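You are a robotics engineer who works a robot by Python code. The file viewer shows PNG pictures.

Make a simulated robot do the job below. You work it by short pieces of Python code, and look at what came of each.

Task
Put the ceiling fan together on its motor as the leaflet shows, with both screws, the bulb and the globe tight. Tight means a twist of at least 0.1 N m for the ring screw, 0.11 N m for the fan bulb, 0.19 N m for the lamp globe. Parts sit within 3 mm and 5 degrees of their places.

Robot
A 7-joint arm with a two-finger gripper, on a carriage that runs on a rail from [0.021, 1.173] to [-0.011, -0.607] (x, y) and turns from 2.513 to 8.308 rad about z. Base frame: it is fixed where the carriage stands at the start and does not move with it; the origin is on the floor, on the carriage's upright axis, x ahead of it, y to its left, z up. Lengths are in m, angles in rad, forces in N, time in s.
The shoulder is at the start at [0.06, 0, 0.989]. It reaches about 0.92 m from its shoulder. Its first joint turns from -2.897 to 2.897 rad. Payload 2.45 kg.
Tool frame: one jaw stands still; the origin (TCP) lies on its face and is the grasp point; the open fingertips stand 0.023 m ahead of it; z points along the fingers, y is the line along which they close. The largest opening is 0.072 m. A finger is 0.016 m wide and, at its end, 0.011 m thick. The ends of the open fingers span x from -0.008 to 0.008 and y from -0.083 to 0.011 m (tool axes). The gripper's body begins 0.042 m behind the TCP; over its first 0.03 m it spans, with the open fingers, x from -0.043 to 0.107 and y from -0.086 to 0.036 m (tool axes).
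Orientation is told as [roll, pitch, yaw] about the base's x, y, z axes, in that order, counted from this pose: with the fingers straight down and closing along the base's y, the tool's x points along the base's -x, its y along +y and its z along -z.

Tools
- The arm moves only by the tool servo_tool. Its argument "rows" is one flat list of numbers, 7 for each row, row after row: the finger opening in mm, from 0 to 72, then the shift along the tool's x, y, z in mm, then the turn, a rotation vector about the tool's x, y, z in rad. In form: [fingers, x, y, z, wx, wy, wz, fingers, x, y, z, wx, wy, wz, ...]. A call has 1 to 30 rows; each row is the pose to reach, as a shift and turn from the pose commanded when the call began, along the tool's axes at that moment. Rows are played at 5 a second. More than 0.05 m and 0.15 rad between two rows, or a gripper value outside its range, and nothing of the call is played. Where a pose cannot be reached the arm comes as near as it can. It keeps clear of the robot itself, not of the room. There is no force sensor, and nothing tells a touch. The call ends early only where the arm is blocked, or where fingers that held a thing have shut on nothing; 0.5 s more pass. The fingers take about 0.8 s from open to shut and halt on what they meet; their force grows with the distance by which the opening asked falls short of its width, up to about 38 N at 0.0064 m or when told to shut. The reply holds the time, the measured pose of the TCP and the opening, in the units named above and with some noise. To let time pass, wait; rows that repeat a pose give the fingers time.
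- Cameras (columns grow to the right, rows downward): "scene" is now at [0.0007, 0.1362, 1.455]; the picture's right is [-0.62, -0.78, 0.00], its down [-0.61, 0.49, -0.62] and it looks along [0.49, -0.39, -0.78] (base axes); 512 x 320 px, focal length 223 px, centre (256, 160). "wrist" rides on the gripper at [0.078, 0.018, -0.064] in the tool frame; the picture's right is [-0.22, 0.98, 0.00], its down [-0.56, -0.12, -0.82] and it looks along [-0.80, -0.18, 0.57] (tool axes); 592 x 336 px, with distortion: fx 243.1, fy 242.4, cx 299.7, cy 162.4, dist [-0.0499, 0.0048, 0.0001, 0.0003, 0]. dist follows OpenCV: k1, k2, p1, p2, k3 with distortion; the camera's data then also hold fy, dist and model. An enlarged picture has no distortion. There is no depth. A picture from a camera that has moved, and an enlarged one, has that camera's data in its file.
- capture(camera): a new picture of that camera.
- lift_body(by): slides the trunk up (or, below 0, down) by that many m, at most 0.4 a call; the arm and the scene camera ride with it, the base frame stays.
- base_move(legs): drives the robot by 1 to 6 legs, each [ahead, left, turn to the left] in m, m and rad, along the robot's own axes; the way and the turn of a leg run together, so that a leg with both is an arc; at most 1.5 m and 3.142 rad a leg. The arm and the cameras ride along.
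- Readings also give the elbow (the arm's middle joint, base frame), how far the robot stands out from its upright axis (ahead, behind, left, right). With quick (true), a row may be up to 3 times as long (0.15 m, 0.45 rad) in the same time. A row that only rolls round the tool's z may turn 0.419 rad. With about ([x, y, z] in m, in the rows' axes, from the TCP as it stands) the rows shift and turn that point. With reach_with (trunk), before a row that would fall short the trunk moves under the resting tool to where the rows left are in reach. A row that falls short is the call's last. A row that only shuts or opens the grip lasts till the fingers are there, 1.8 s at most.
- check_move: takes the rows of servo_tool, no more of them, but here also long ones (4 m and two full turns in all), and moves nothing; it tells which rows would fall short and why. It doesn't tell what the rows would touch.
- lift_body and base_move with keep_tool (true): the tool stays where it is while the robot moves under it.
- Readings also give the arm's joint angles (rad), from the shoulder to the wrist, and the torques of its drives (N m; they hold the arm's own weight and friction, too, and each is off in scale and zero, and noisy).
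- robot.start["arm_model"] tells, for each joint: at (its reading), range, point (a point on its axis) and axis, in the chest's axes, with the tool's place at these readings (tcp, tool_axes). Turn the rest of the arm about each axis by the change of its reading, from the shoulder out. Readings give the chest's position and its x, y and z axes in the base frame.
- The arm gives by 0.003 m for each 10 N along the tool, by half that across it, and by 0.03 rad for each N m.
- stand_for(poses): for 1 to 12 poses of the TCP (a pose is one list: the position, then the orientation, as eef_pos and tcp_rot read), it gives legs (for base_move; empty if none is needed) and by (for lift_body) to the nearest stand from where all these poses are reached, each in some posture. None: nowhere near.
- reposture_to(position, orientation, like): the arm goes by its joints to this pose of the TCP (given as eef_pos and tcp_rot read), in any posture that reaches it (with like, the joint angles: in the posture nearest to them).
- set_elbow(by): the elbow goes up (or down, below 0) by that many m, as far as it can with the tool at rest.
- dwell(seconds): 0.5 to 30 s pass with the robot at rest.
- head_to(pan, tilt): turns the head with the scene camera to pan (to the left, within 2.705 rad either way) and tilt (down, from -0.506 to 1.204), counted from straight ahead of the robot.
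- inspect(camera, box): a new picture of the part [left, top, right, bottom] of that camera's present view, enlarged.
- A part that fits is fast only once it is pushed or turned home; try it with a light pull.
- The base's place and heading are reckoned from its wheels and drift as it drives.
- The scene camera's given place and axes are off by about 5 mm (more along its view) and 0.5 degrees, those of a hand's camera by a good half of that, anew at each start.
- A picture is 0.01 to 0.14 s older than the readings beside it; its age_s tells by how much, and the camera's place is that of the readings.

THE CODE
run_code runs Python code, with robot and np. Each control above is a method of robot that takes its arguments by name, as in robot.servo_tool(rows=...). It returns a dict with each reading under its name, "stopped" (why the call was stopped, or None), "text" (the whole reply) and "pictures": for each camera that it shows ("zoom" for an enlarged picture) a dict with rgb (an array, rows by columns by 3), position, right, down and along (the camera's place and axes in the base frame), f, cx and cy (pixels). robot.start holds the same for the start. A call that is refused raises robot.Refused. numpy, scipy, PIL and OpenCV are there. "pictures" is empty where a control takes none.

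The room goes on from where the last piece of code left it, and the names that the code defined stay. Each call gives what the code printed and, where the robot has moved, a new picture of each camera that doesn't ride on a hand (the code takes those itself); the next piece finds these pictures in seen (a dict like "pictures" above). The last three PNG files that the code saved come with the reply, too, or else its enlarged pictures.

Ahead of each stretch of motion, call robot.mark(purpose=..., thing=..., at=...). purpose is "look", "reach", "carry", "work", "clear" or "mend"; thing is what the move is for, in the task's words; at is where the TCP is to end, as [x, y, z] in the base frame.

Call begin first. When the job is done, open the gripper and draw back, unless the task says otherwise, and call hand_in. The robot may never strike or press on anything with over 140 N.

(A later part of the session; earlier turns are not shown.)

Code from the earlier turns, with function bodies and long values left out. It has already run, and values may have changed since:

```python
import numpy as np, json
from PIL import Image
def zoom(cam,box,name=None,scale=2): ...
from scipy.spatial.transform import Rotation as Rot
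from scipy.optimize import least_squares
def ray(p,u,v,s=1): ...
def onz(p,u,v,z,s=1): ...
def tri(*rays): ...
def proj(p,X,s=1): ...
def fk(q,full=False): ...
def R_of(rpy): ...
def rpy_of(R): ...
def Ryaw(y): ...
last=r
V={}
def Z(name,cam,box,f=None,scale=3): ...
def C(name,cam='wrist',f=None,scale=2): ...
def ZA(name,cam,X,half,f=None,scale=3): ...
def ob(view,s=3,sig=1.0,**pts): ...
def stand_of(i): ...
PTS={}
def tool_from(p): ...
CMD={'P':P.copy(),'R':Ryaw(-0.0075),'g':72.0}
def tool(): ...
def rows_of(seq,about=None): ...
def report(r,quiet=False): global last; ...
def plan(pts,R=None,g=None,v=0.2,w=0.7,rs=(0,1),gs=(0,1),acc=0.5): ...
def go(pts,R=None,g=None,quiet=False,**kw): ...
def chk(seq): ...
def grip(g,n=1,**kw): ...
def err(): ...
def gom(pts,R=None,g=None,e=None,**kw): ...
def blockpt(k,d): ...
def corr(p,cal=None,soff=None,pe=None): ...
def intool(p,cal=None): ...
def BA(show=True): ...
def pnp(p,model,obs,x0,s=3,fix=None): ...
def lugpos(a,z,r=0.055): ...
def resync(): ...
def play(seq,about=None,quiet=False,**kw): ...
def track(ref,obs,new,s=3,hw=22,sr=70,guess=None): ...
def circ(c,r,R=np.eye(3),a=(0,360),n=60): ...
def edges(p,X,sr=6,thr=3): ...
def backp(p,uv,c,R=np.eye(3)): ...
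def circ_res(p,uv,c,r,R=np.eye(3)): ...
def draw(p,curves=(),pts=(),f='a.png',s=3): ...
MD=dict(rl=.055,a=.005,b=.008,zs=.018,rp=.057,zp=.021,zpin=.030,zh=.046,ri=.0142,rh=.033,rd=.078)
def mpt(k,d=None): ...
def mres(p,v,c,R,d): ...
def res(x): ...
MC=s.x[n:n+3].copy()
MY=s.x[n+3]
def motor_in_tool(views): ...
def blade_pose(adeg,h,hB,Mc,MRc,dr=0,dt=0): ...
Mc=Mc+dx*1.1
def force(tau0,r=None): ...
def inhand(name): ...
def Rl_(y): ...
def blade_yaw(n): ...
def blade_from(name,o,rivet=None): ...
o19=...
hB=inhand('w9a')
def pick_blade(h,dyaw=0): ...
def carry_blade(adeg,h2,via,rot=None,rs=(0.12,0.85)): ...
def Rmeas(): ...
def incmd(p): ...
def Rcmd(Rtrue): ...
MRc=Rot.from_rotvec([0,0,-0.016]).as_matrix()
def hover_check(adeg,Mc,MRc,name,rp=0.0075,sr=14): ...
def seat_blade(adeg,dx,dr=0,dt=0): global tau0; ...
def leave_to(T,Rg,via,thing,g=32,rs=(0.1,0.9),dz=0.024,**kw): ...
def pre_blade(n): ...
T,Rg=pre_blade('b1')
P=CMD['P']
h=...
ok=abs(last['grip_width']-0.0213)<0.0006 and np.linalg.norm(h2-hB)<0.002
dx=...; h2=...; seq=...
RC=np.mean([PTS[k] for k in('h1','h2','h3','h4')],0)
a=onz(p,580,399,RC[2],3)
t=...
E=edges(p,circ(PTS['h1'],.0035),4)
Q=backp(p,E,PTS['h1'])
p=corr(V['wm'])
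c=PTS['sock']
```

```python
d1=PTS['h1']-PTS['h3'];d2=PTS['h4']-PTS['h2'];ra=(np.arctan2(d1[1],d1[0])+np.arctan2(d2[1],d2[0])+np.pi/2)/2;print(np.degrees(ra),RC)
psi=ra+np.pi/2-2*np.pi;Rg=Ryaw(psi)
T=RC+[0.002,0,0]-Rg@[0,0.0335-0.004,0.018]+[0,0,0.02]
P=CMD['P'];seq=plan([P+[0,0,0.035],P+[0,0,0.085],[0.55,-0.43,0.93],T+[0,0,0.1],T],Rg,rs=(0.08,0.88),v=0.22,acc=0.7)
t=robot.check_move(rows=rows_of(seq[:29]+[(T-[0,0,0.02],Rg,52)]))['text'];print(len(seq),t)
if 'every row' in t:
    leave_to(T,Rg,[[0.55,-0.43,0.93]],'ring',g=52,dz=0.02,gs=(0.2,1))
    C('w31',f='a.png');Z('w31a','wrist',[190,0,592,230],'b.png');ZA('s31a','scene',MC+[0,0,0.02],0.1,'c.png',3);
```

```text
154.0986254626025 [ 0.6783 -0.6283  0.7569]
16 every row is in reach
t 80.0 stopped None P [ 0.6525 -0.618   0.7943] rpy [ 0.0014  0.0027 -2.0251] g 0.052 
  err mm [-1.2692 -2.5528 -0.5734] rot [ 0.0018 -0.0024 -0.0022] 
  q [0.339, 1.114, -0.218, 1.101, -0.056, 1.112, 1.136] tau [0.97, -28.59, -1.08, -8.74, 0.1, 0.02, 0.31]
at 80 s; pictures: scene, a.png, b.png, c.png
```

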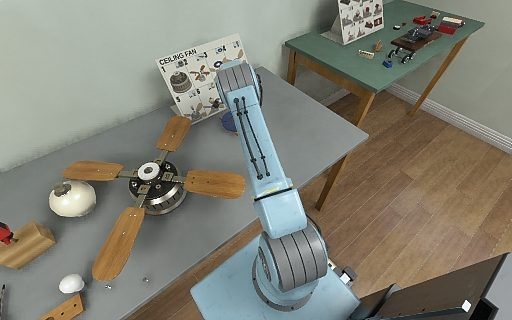

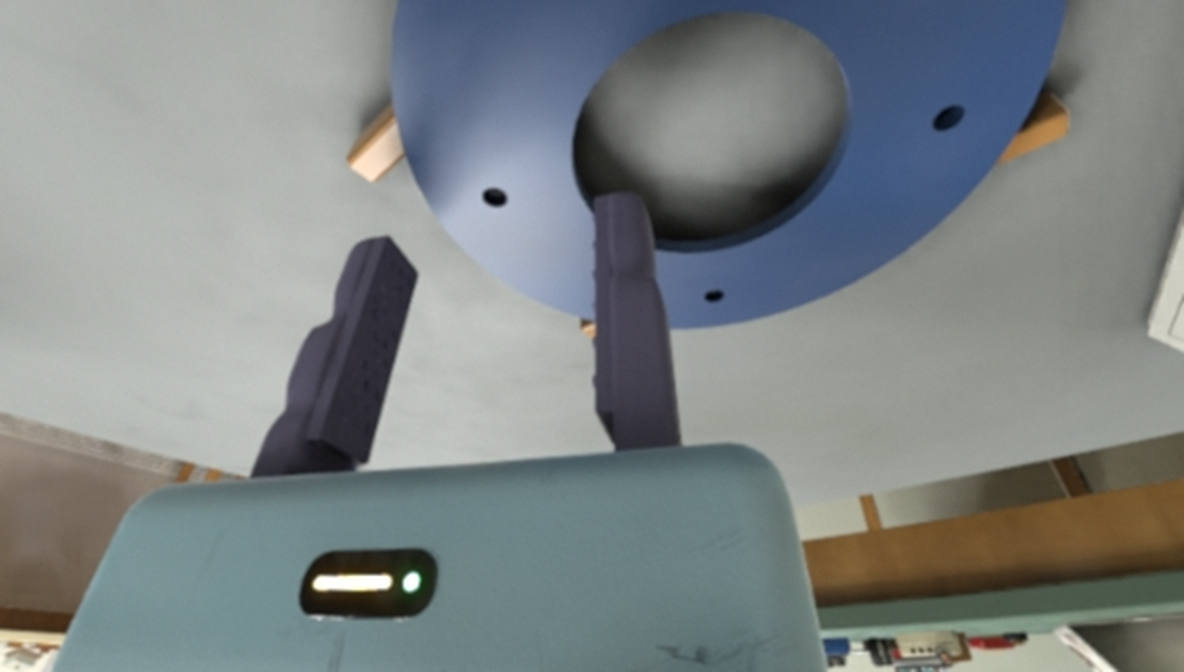

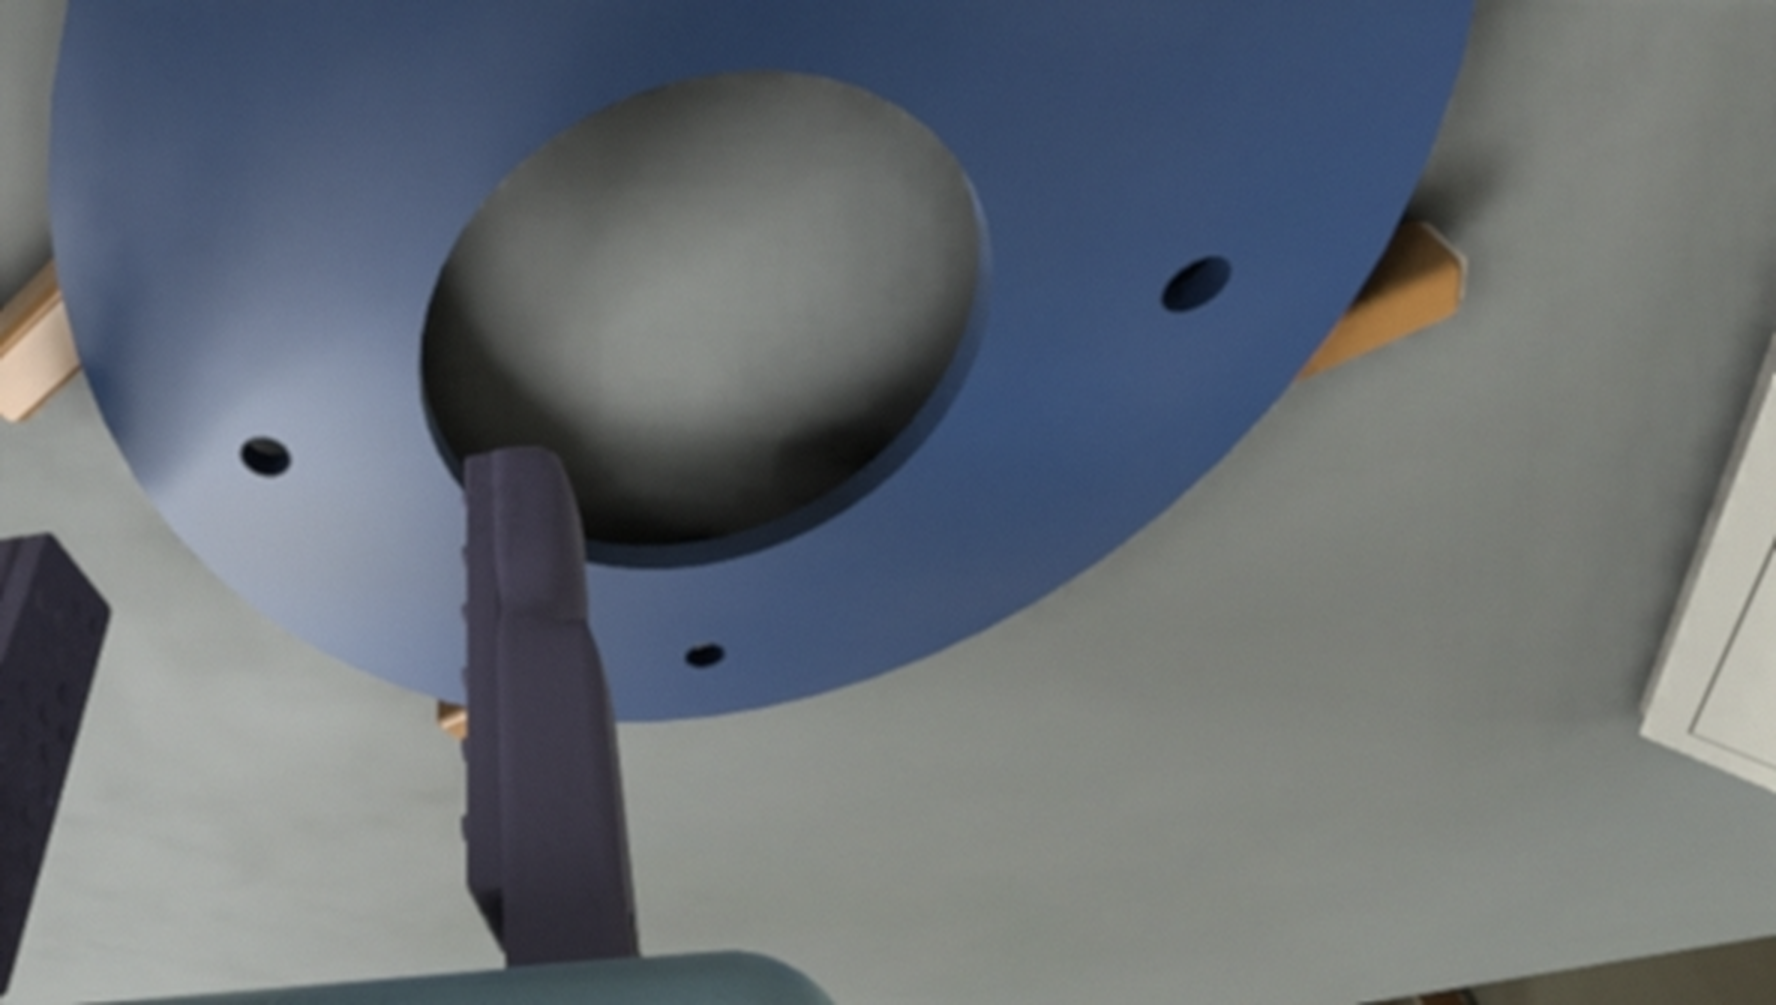

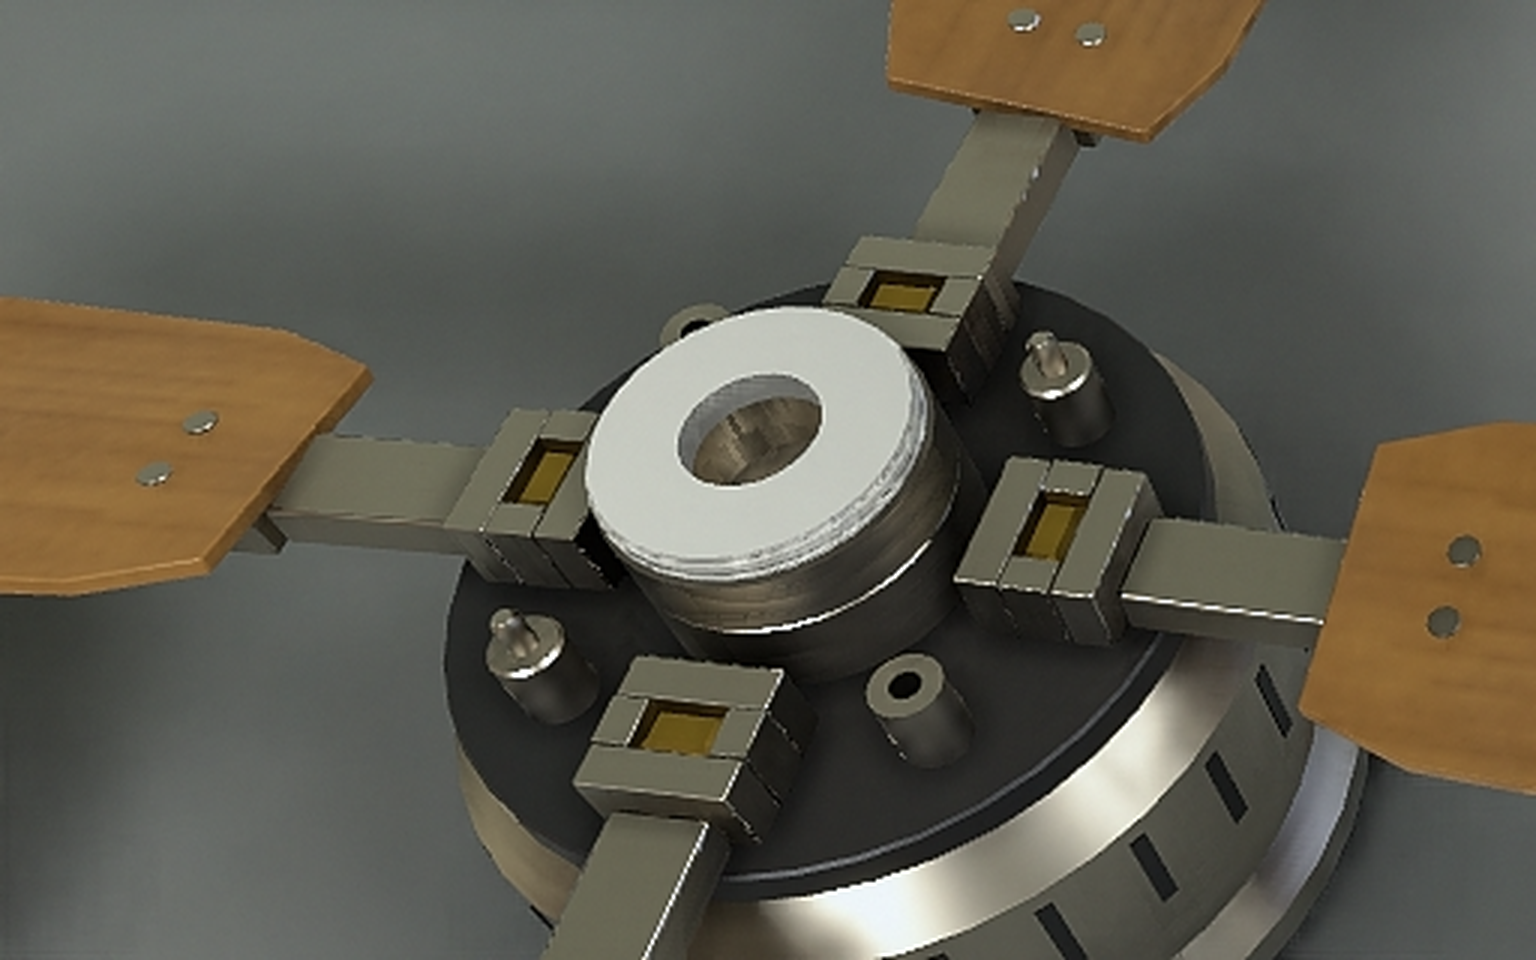

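```python
ob('w31a',sig=1,h1=(265.5,456.5),h2=(704.5,656),h3=(1196,284))
BA(False)
RM={'h1':[0,-.057,0],'h3':[0,.057,0],'h2':[-.057,0,0]}
def ring_fit(name,c0,R0=np.eye(3),sr=6,f='a.png'):
    p=intool(V[name]);items=[(np.zeros(3),.0344,(-60,170),60),(np.zeros(3),.076,(75,170),40),(np.zeros(3),.076,(215,245),20),(np.zeros(3),.076,(280,300),20)]+[(np.array(v),.00336,(0,360),24) for v in RM.values()]
    x=np.array([*c0,0,0,0])
    for it in (sr,3,2):
        R=Rot.from_rotvec(x[3:]).as_matrix()@R0
        Es=[edges(p,circ(x[:3]+R@c,r,R,a,n),it) for c,r,a,n in items]
        def res(x):
            R=Rot.from_rotvec(x[3:]).as_matrix()@R0
            return np.concatenate([circ_res(p,E,x[:3]+R@c,r,R) for (c,r,a,n),E in zip(items,Es) if len(E)])
        s=least_squares(res,x,x_scale=1e-3,loss='soft_l1',f_scale=0.3);x=s.x
    R=Rot.from_rotvec(x[3:]).as_matrix()@R0
    print('ring',x[:3]*1e3,Rot.from_matrix(R).as_rotvec(),'rms',np.sqrt(np.mean(s.fun**2)).round(2))
    if f: draw(p,[circ(x[:3]+R@c,r,R) for c,r,a,n in items],Es,f)
    return x[:3],R
c,R,e=pnp(intool(V['w31a']),lambda k:RM[k],dict(h1=(265.5,456.5),h2=(704.5,656),h3=(1196,284)),([0,.03,.038],np.eye(3)));print(c,e)
c,R=ring_fit('w31a',c,R)
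Pm,Rm=tool();ims=[]
for k,v in RM.items():
    X=c+R@v;u,w=proj(intool(V['w31']),X)[0];z=Z('w31'+k,'wrist',[u-20,w-15,u+20,w+15]);p=intool(z)
    E=edges(p,circ(X,.0033,R),14);Q=backp(p,E,X,R);print(k,least_squares(lambda x:np.linalg.norm(Q[:,:2]-x[:2],axis=1)-x[2],[0,0,.0035],loss='soft_l1',f_scale=5e-5).x*1e3);ims.append(z['rgb'])
Image.fromarray(np.hstack(ims)).save('b.png')
```

```text
wrist [-0.9705 -0.5153 -2.7806  0.3108  7.9915  1.6979] sd [0.444  0.4796 0.6364 1.4743 1.5994 1.2361]
scene [ 0.4523  1.2659 -4.7249  7.1345 -4.7123  0.3511] sd [1.5349 1.5545 1.4071 2.0653 2.0753 1.9922]
{1: array([0., 0., 0.]), 0: array([-0.0015, -0.0005,  0.0017])} rms 0.5238344892506634
[0.0017 0.0289 0.0378] 6.563712636189231e-14
ring [ 1.5884 28.7641 37.8804] [ 0.0032 -0.005  -0.001 ] rms 0.3
h1 [ 0.0138 -0.0392  3.5075]
h3 [ 0.0528 -0.0481  3.5124]
h2 [ 0.1173 -0.0269  3.4756]
at 80 s; pictures: a.png, b.png
```

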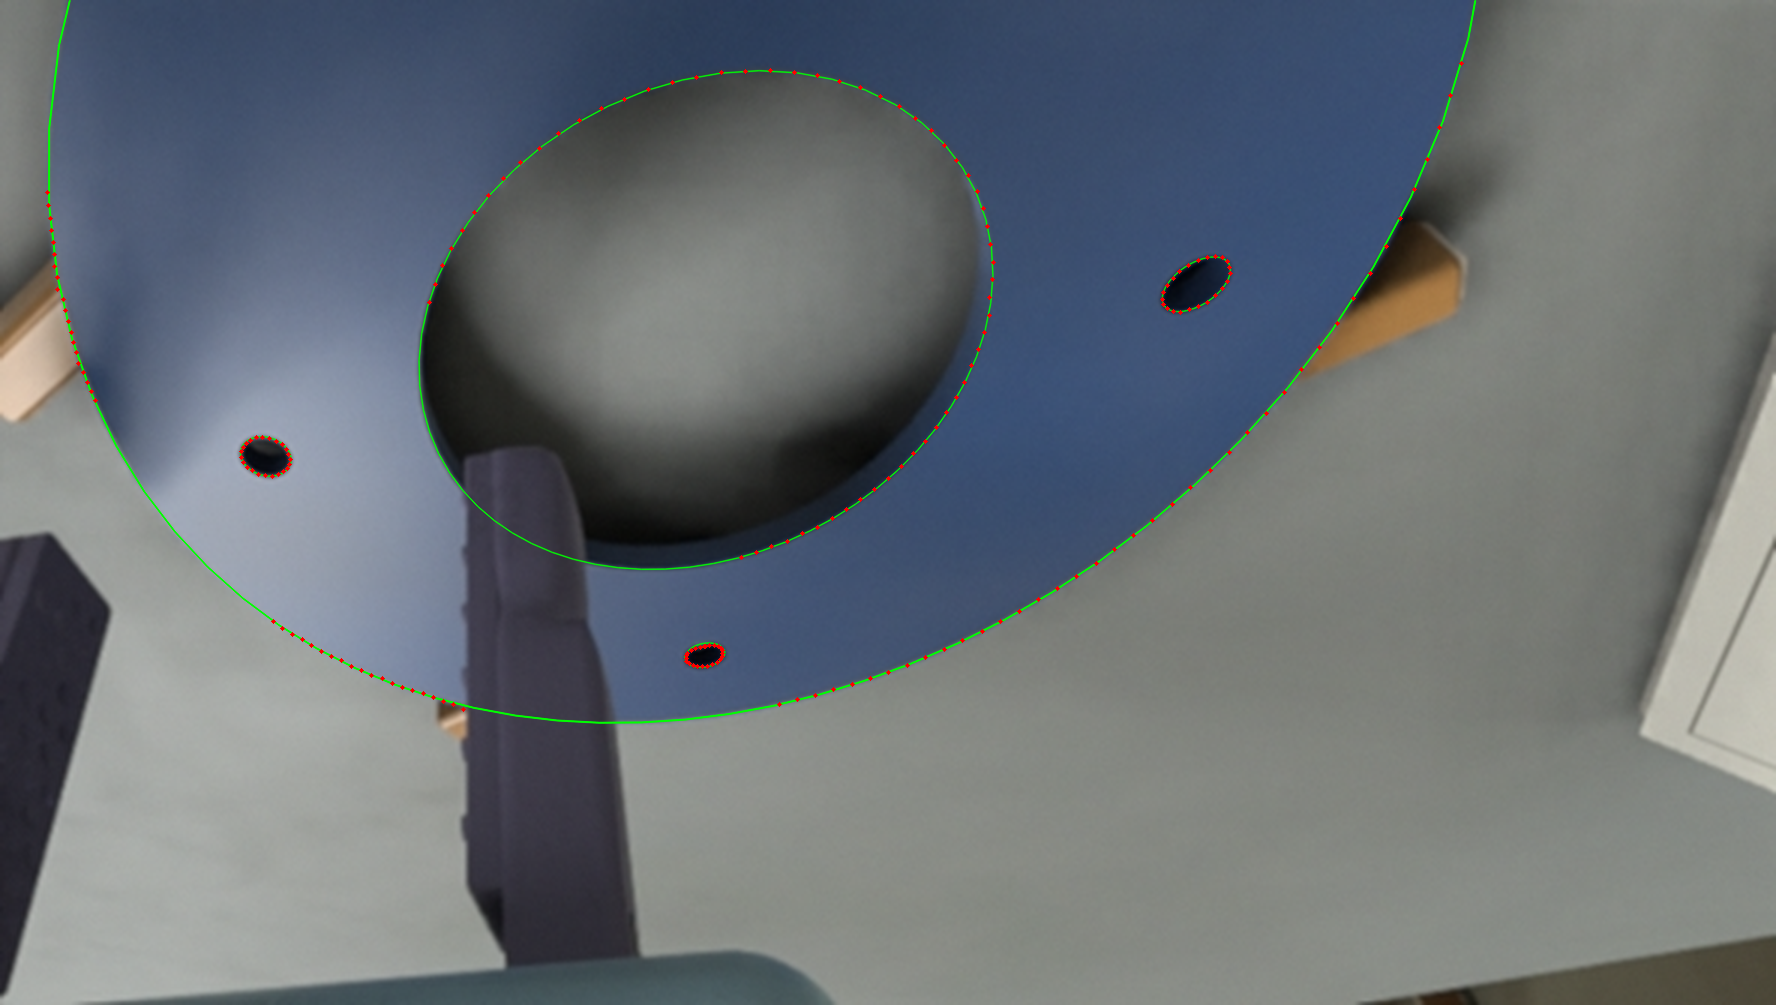

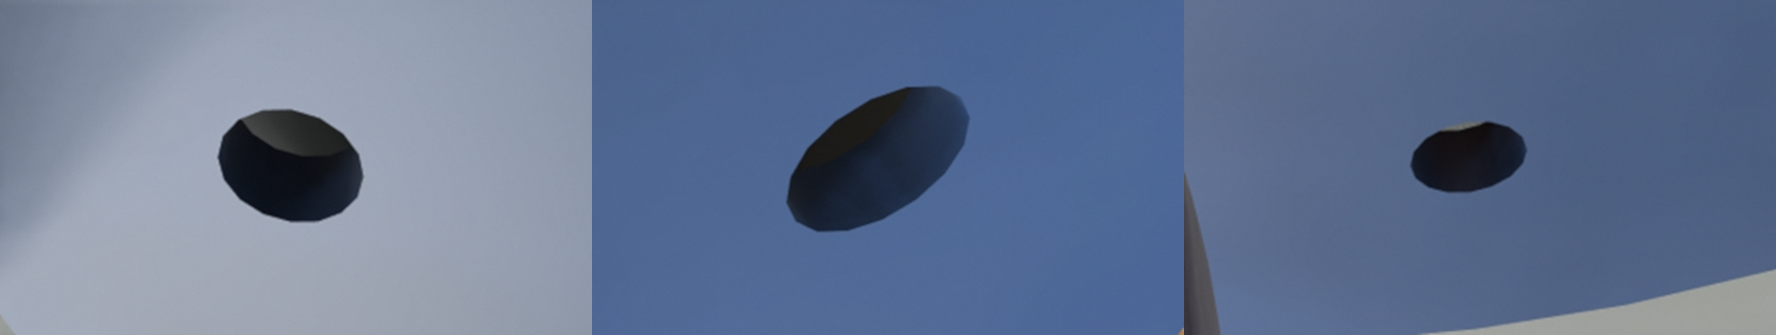

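```python
Cc=CMD['P']+CMD['R']@c;Rg=CMD['R']@Rot.from_rotvec(0.7*Rot.from_matrix(R).as_rotvec()).as_matrix()
T=Cc-Rg@[0,0.0330,0.0177];s=Rg@[0,0.0035,0]
play(plan([T+s+[0,0,0.012],T+s+[0,0,0.001],T],Rg,v=0.04,acc=0.3,rs=(0,0.4))+[(T,Rg,0)])
Z('w32a','wrist',[190,0,592,230]);c,R=ring_fit('w32a',[0,0.033,0.0177],sr=5)
if abs(last['grip_width']-0.0428)<0.0012 and c[2]<0.0192:
    robot.mark(purpose='carry',thing='ring',at=[0.504,-0.186,0.908])
    go(T+[0,0,0.015],v=0.04)
    Z('w33a','wrist',[190,0,592,230]);c,R=ring_fit('w33a',c,R,sr=5,f='b.png')
```

```text
t 82.2 stopped None P [ 0.6481 -0.6125  0.7754] rpy [-0.0069 -0.0031 -2.0261] g 0.0416 
  err mm [-2.6098 -0.4013  0.6346] rot [ 0.0024  0.004  -0.0039] 
  q [0.33, 1.136, -0.22, 1.119, -0.042, 1.073, 1.152] tau [1.39, -24.89, -0.94, -8.23, 0.04, -0.21, 0.3]
ring [-0.7479 34.0877 17.8857] [-0.0058  0.0018 -0.0091] rms 0.29
t 83.3 stopped None P [ 0.6483 -0.6106  0.789 ] rpy [-0.001  -0.0033 -2.026 ] g 0.0416 
  err mm [-2.371   1.512  -0.7507] rot [-0.0004 -0.0012 -0.0039] 
  q [0.325, 1.11, -0.225, 1.134, -0.045, 1.082, 1.15] tau [1.16, -29.62, -1.61, -9.52, -0.02, 0.13, 0.28]
ring [-0.7491 34.1016 17.9315] [-0.0056  0.002  -0.0093] rms 0.36
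at 83 s; pictures: scene, a.png, b.png
```

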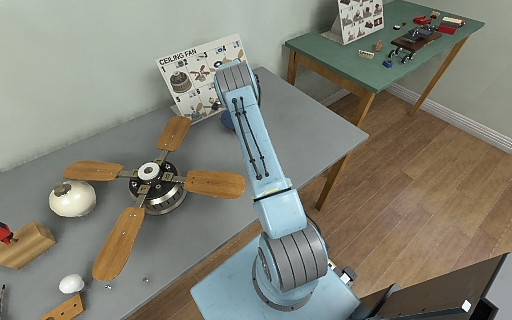

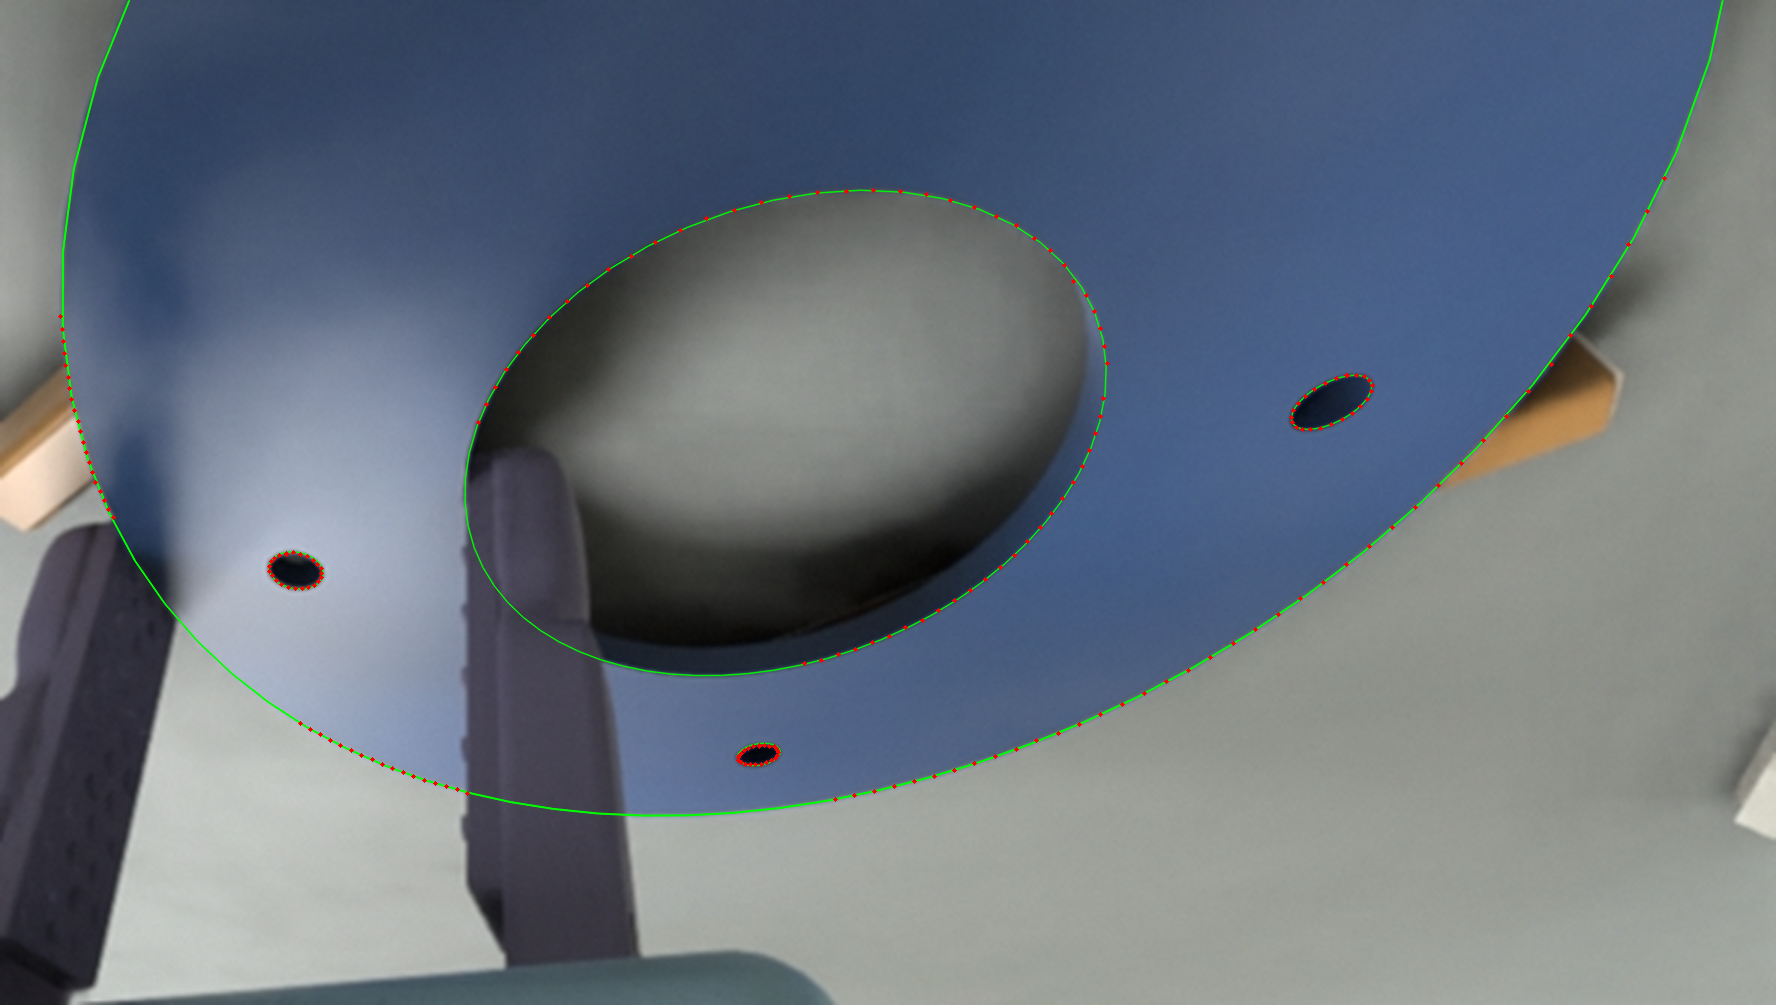

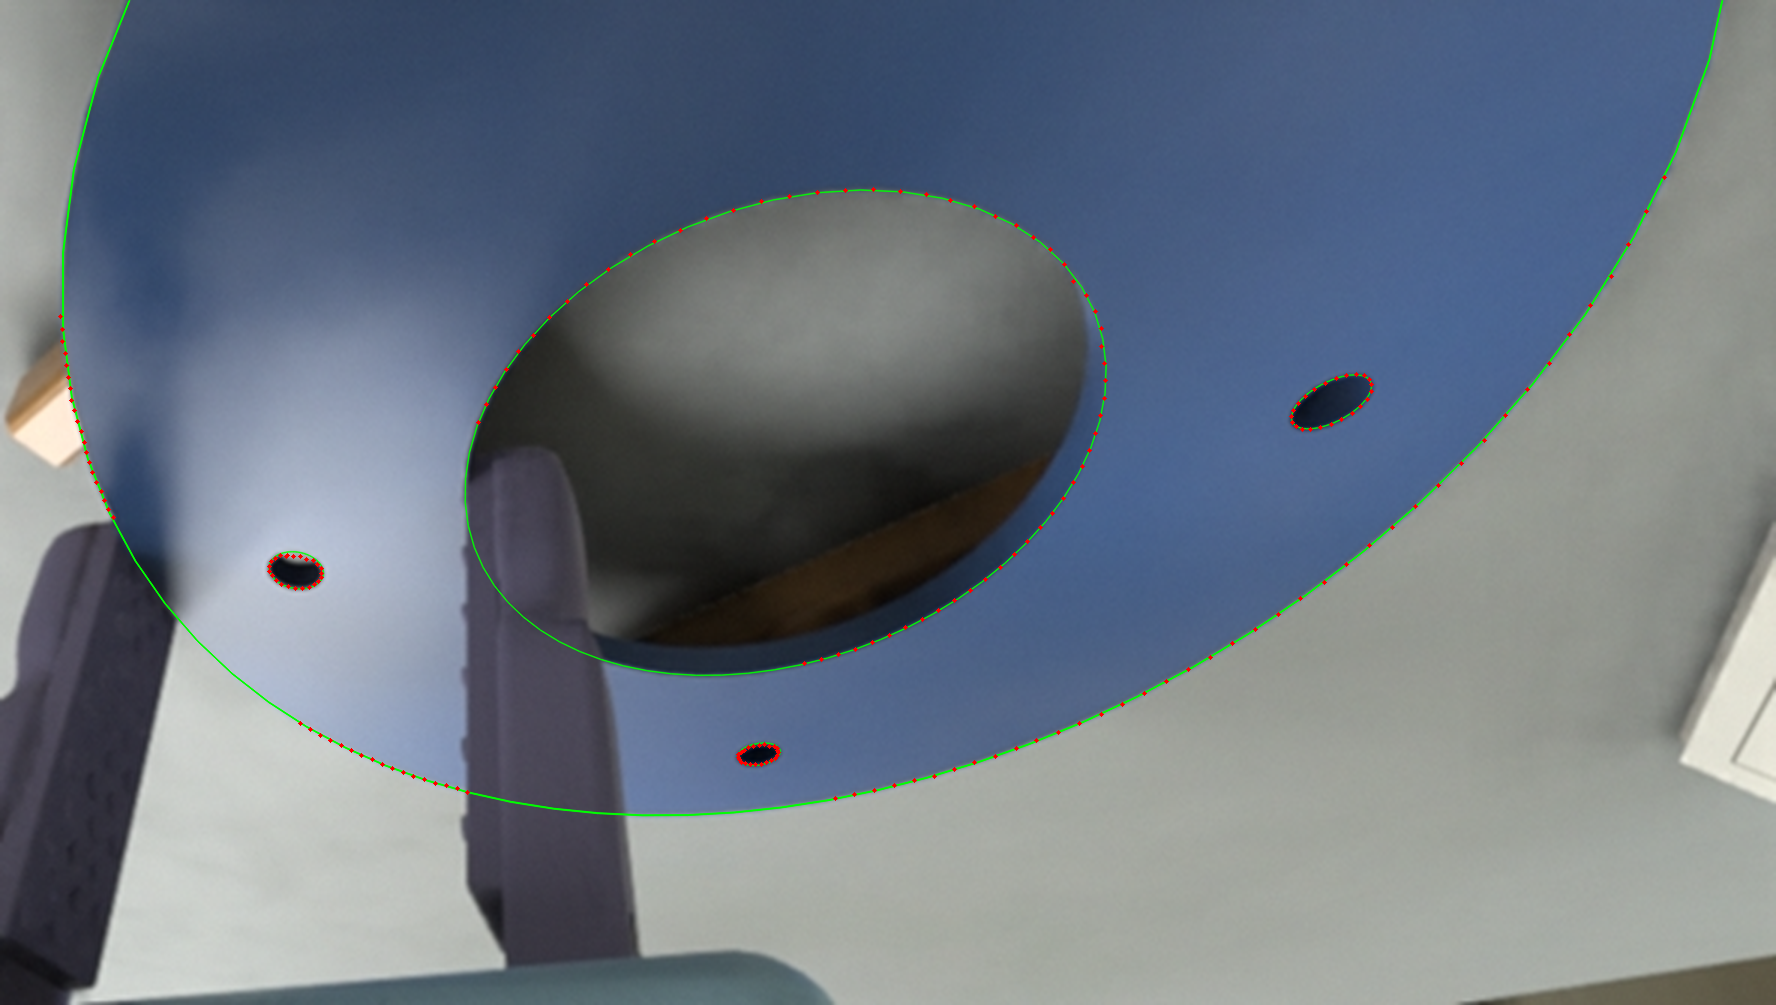

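```python
cR,RR=c.copy(),R.copy()
def ring_pose(gap,Mc,my):
    Rt=Ryaw(my-np.pi/2)@RR.T
    return Mc+[0,0,MD['zh']+0.005+gap]-Rt@cR,Rt
T,Rt=ring_pose(0.006,Mc,-0.017);P=CMD['P']
seq=plan([P+[0,0,0.06],P+[-0.02,0.01,0.15],[0.55,-0.35,0.955],T+[0,0,0.035],T],Rt,v=0.16,acc=0.9,rs=(0.1,0.85))
chk(seq);play(seq)
Z('w34a','wrist',[190,0,592,230]);c,R=ring_fit('w34a',cR,RR,sr=5,f=None)
C('w34',f='a.png');Z('w34b','wrist',[290,35,450,160],'b.png');ZA('s34a','scene',MC+[0,0,0.03],0.1,'c.png',3);
```

```text
23 every row is in reach
t 88.2 stopped None P [ 0.5025 -0.1861  0.914 ] rpy [-0.0045 -0.0056 -1.5987] g 0.0416 
  err mm [-1.9323 -1.7152 -0.7879] rot [-0.0036 -0.001  -0.0016] 
  q [-0.414, 0.529, -0.12, 1.922, -0.122, 0.817, 1.616] tau [1.82, -20.14, 0.0, -8.43, 0.18, 0.05, 0.3]
ring [-0.7101 34.0842 17.9477] [-0.0057  0.0025 -0.0102] rms 0.39
at 88 s; pictures: scene, a.png, b.png, c.png
```

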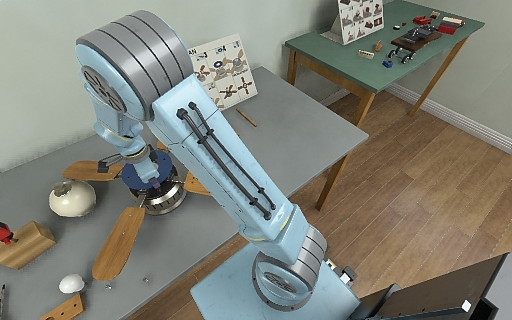

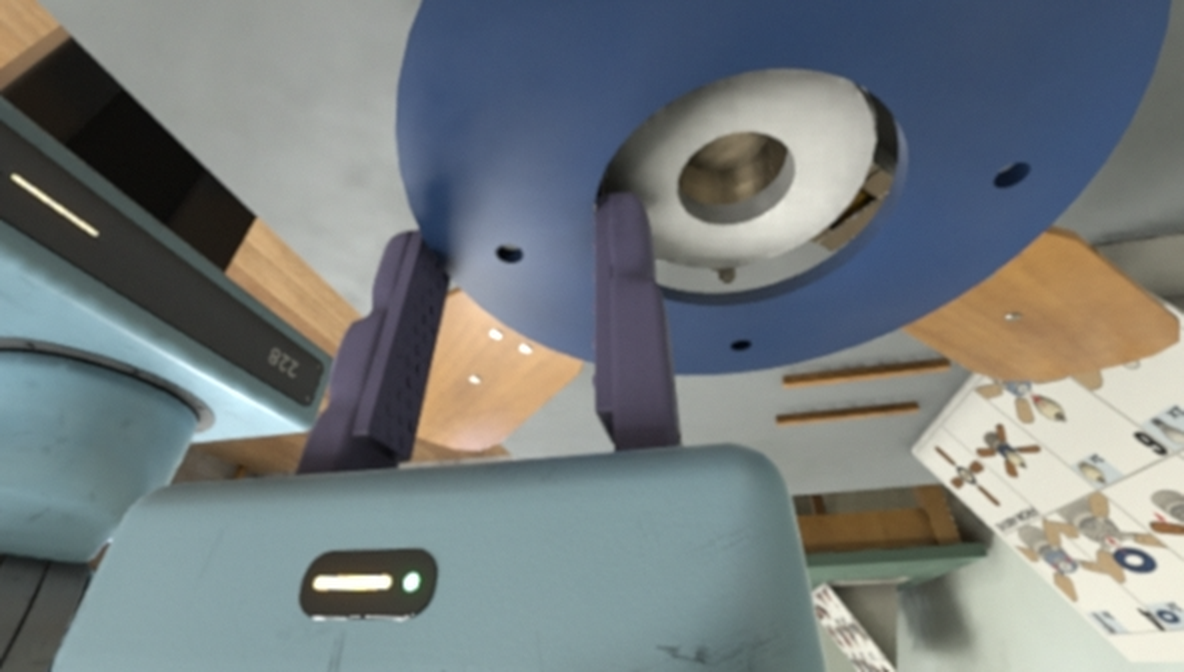

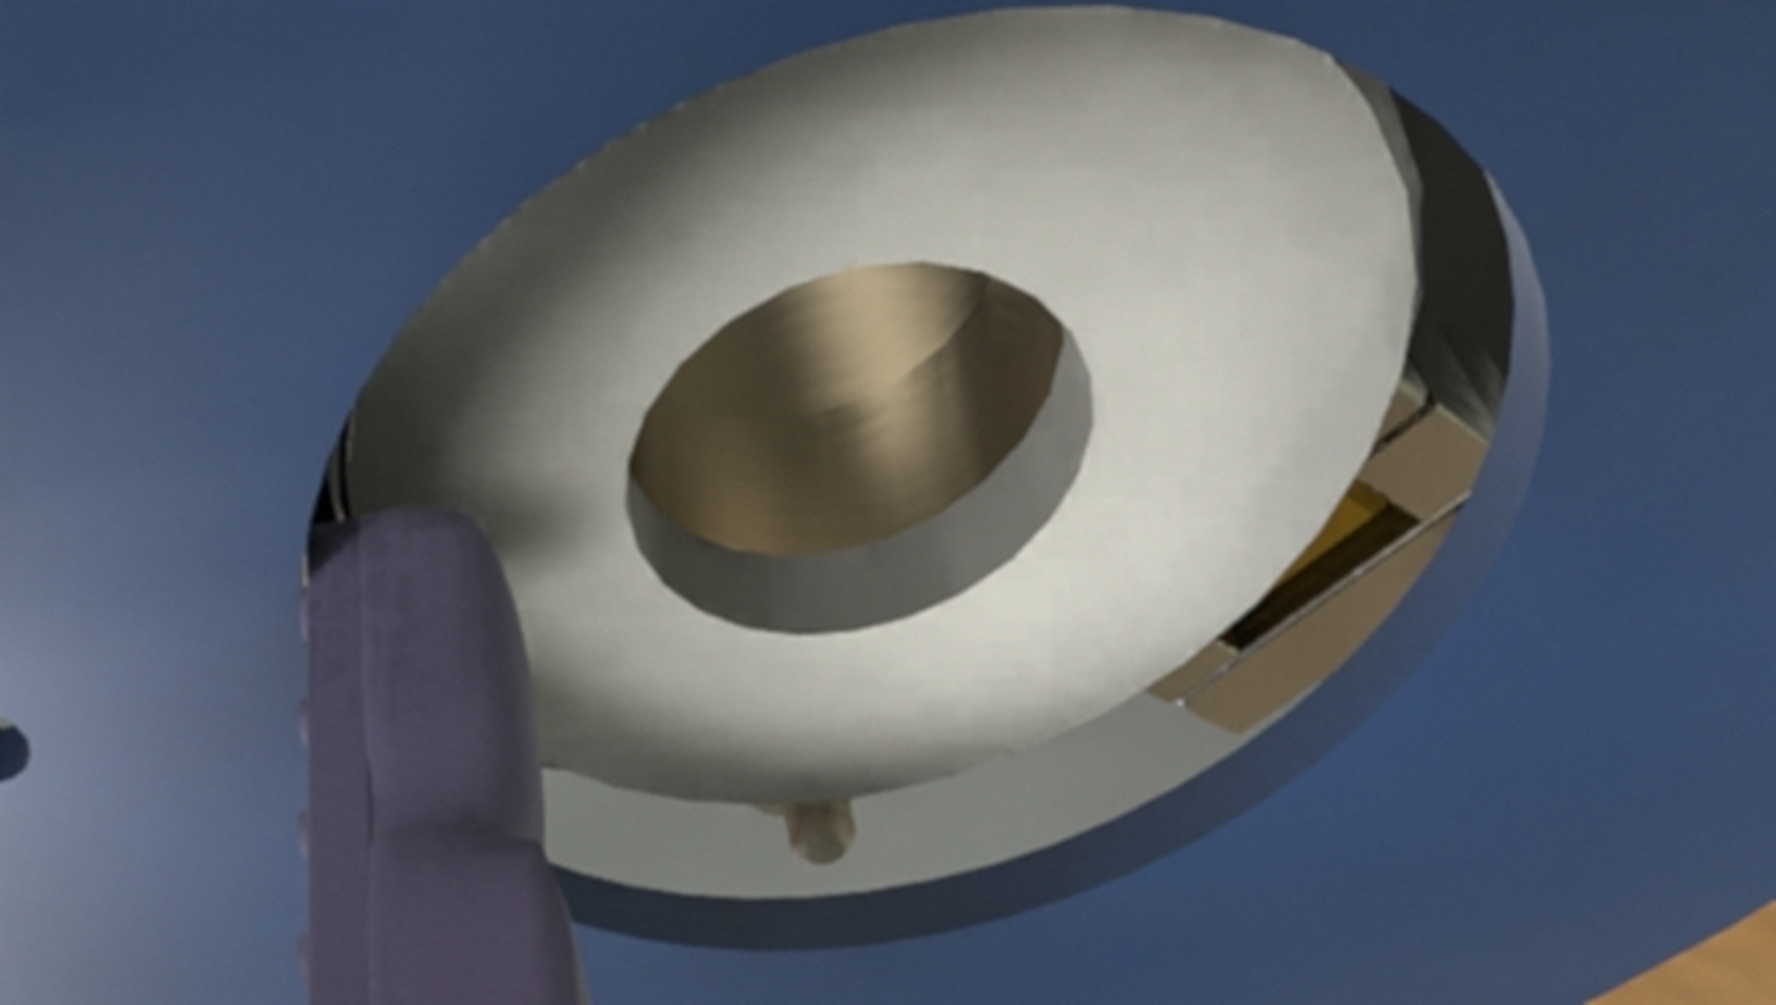

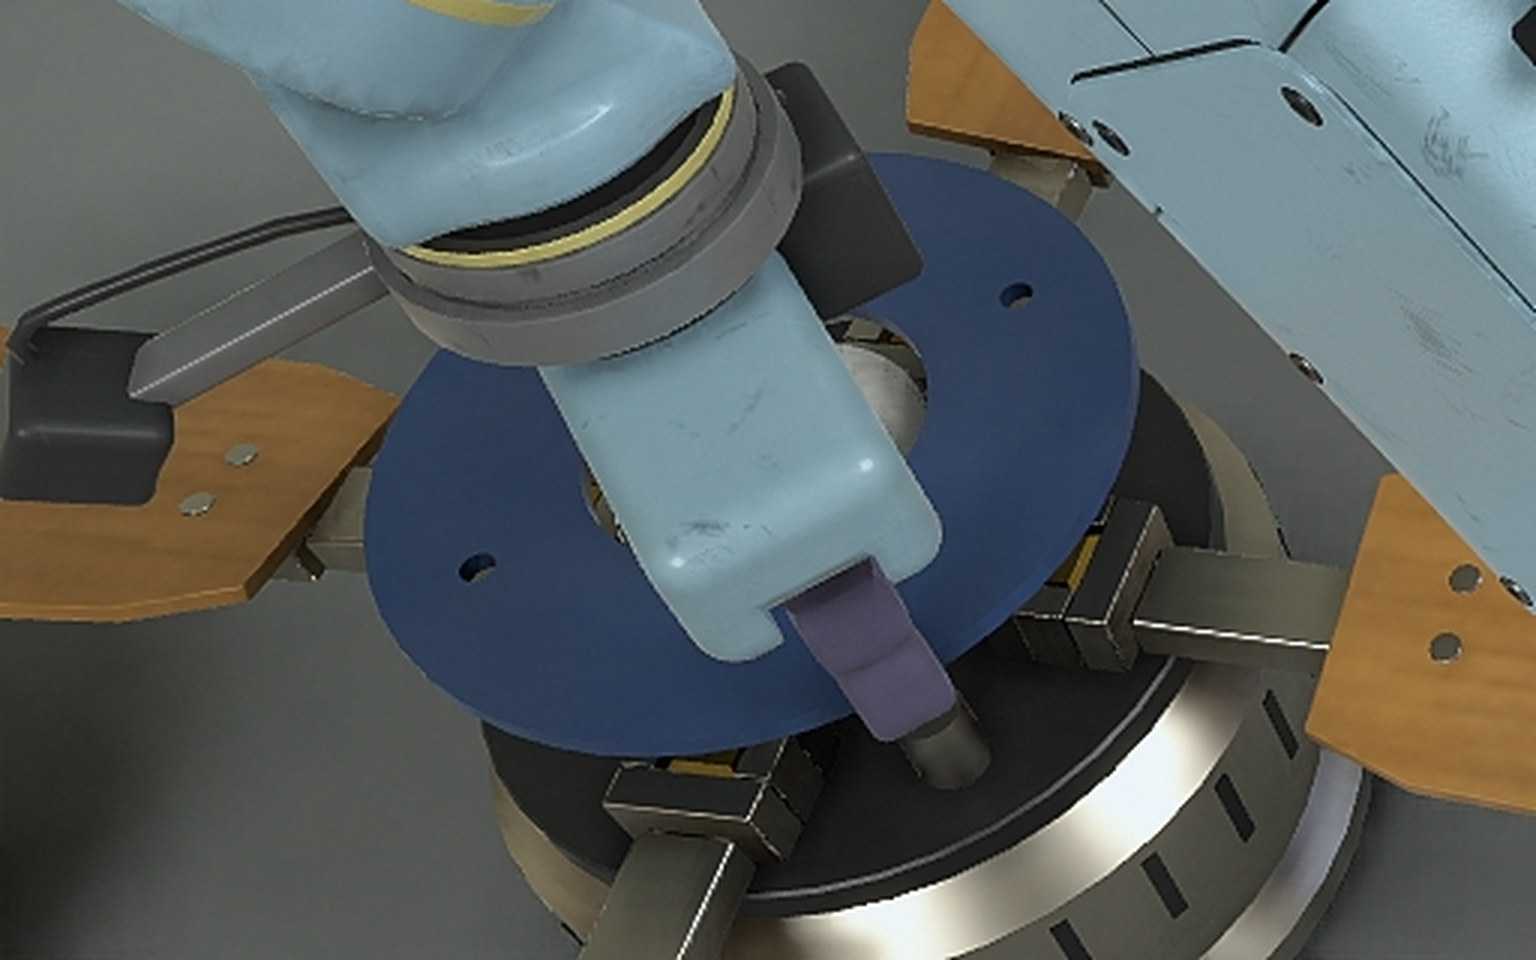

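```python
def hub_fit(name,pin=None,arc=(-100,-10),sr=14,f='a.png'):
    p=incmd(V[name]);x=np.zeros(4)
    for it in (sr,4):
        top=Mc+x[:3]+[0,0,MD['zh']]
        E1=edges(p,circ(top,MD['ri']),it);E2=edges(p,circ(top,MD['rh'],a=arc),it)
        def res(x):
            top=Mc+x[:3]+[0,0,MD['zh']];o=[circ_res(p,E1,top,MD['ri']),[x[3]/0.01]]
            if len(E2): o.append(circ_res(p,E2,top,MD['rh']))
            if pin: o.append(proj(p,Mc+x[:3]+Rot.from_euler('z',MY+x[3]).apply(mpt(pin[0])),3)[0]-pin[1])
            return np.concatenate(o)
        s=least_squares(res,x,x_scale=1e-3,loss='soft_l1');x=s.x
    print('motor shift',x*1e3,'rms',np.sqrt(np.mean(s.fun**2)).round(2))
    top=Mc+x[:3]+[0,0,MD['zh']]
    if f: draw(p,[circ(top,MD['ri']),circ(top,MD['rh'])],[E1,E2],f)
    return Mc+x[:3],MY+x[3]
cR,RR=c.copy(),R.copy()
M2,my2=hub_fit('w34b',('pin2',(823,845)))
print('ring rel hub',(CMD['P']+Rmeas()@cR-M2-[0,0,MD['zh']])*1e3,rpy_of(Rmeas()@RR)+[0,0,np.pi/2],my2)
p=corr(V['s34a']);a=onz(p,477,567,0.895,3)-onz(p,1017,295,0.895,3);print('scene ring yaw',np.arctan2(a[1],a[0])-np.pi/2,np.linalg.norm(a))
p=corr(V['s31a']);a=onz(p,504,618,0.868,3)-onz(p,1040,340,0.868,3);print('scene pin yaw',np.arctan2(a[1],a[0])-np.pi/2,np.linalg.norm(a))
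```

```text
motor shift [-0.1901  0.7479 -0.0102 -2.2179] rms 0.63
ring rel hub [ 0.194  -0.8094 11.0418] [ 0.0014 -0.0018 -0.0179] -0.017516623426552785
scene ring yaw -0.019769152200895146 0.11439228167722003
scene pin yaw -0.016143273755487852 0.11395697450367775
at 88 s; pictures: a.png
```

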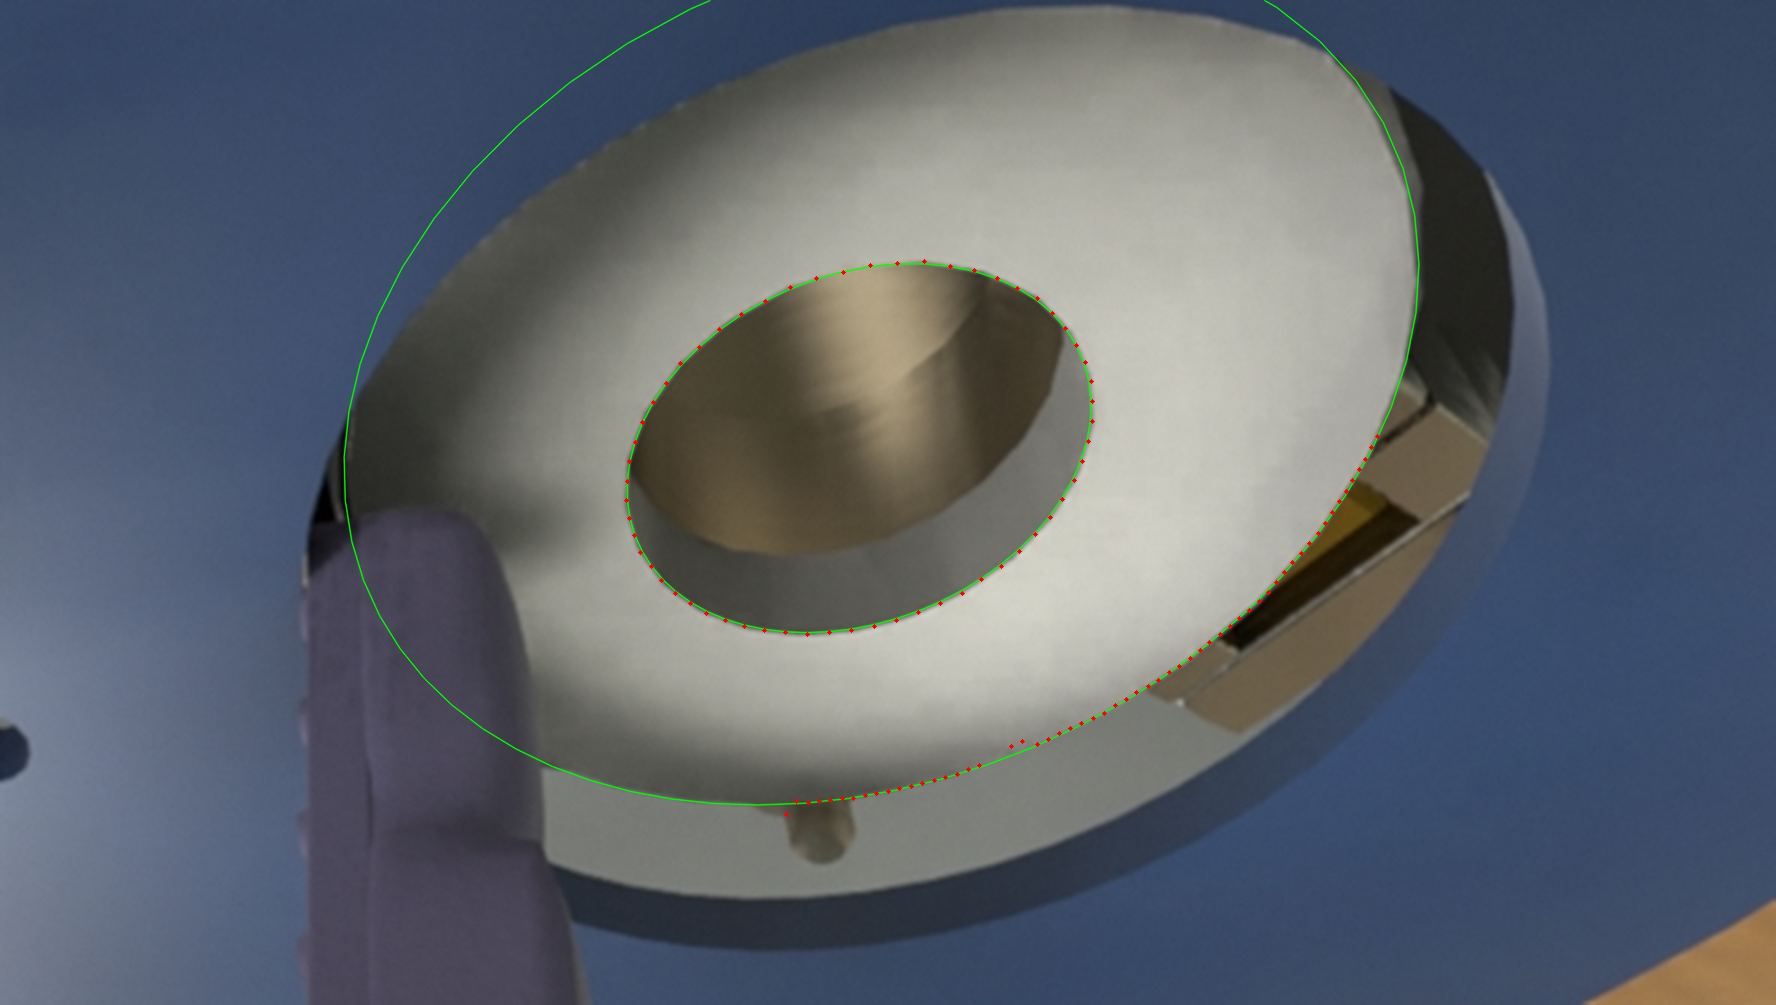

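```python
T,Rt=ring_pose(0.0006,M2,-0.0165);tau0=np.array(last['joint torques'])
go(T,Rcmd(Rt),v=0.02);print(force(tau0))
Z('w35a','wrist',[190,0,592,230]);c,R=ring_fit('w35a',cR,RR,sr=5,f=None)
Z('w35b','wrist',[290,35,450,160]);M3,_=hub_fit('w35b',None,arc=(-60,10))
print('ring rel hub',(CMD['P']+Rmeas()@c-M3-[0,0,MD['zh']])*1e3,rpy_of(Rmeas()@R)+[0,0,np.pi/2])
```

```text
t 89.0 stopped None P [ 0.501  -0.1846  0.9087] rpy [-0.0058 -0.0031 -1.6014] g 0.0416 
  err mm [-3.2481 -0.9276 -0.671 ] rot [-0.0029 -0.0012 -0.0056] 
  q [-0.414, 0.538, -0.12, 1.929, -0.115, 0.801, 1.621] tau [1.04, -19.82, -0.03, -8.32, 0.09, -0.01, 0.34]
[ 0.36 -1.06  0.64  0.37  0.16  0.04]
ring [-0.7493 34.0812 17.954 ] [-0.0058  0.003  -0.0104] rms 0.44
motor shift [ 0.3868  0.9622 -0.2432  0.    ] rms 0.46
ring rel hub [-0.571  -0.3555  5.8553] [ 0.0009 -0.0001 -0.019 ]
at 89 s; pictures: scene, a.png
```

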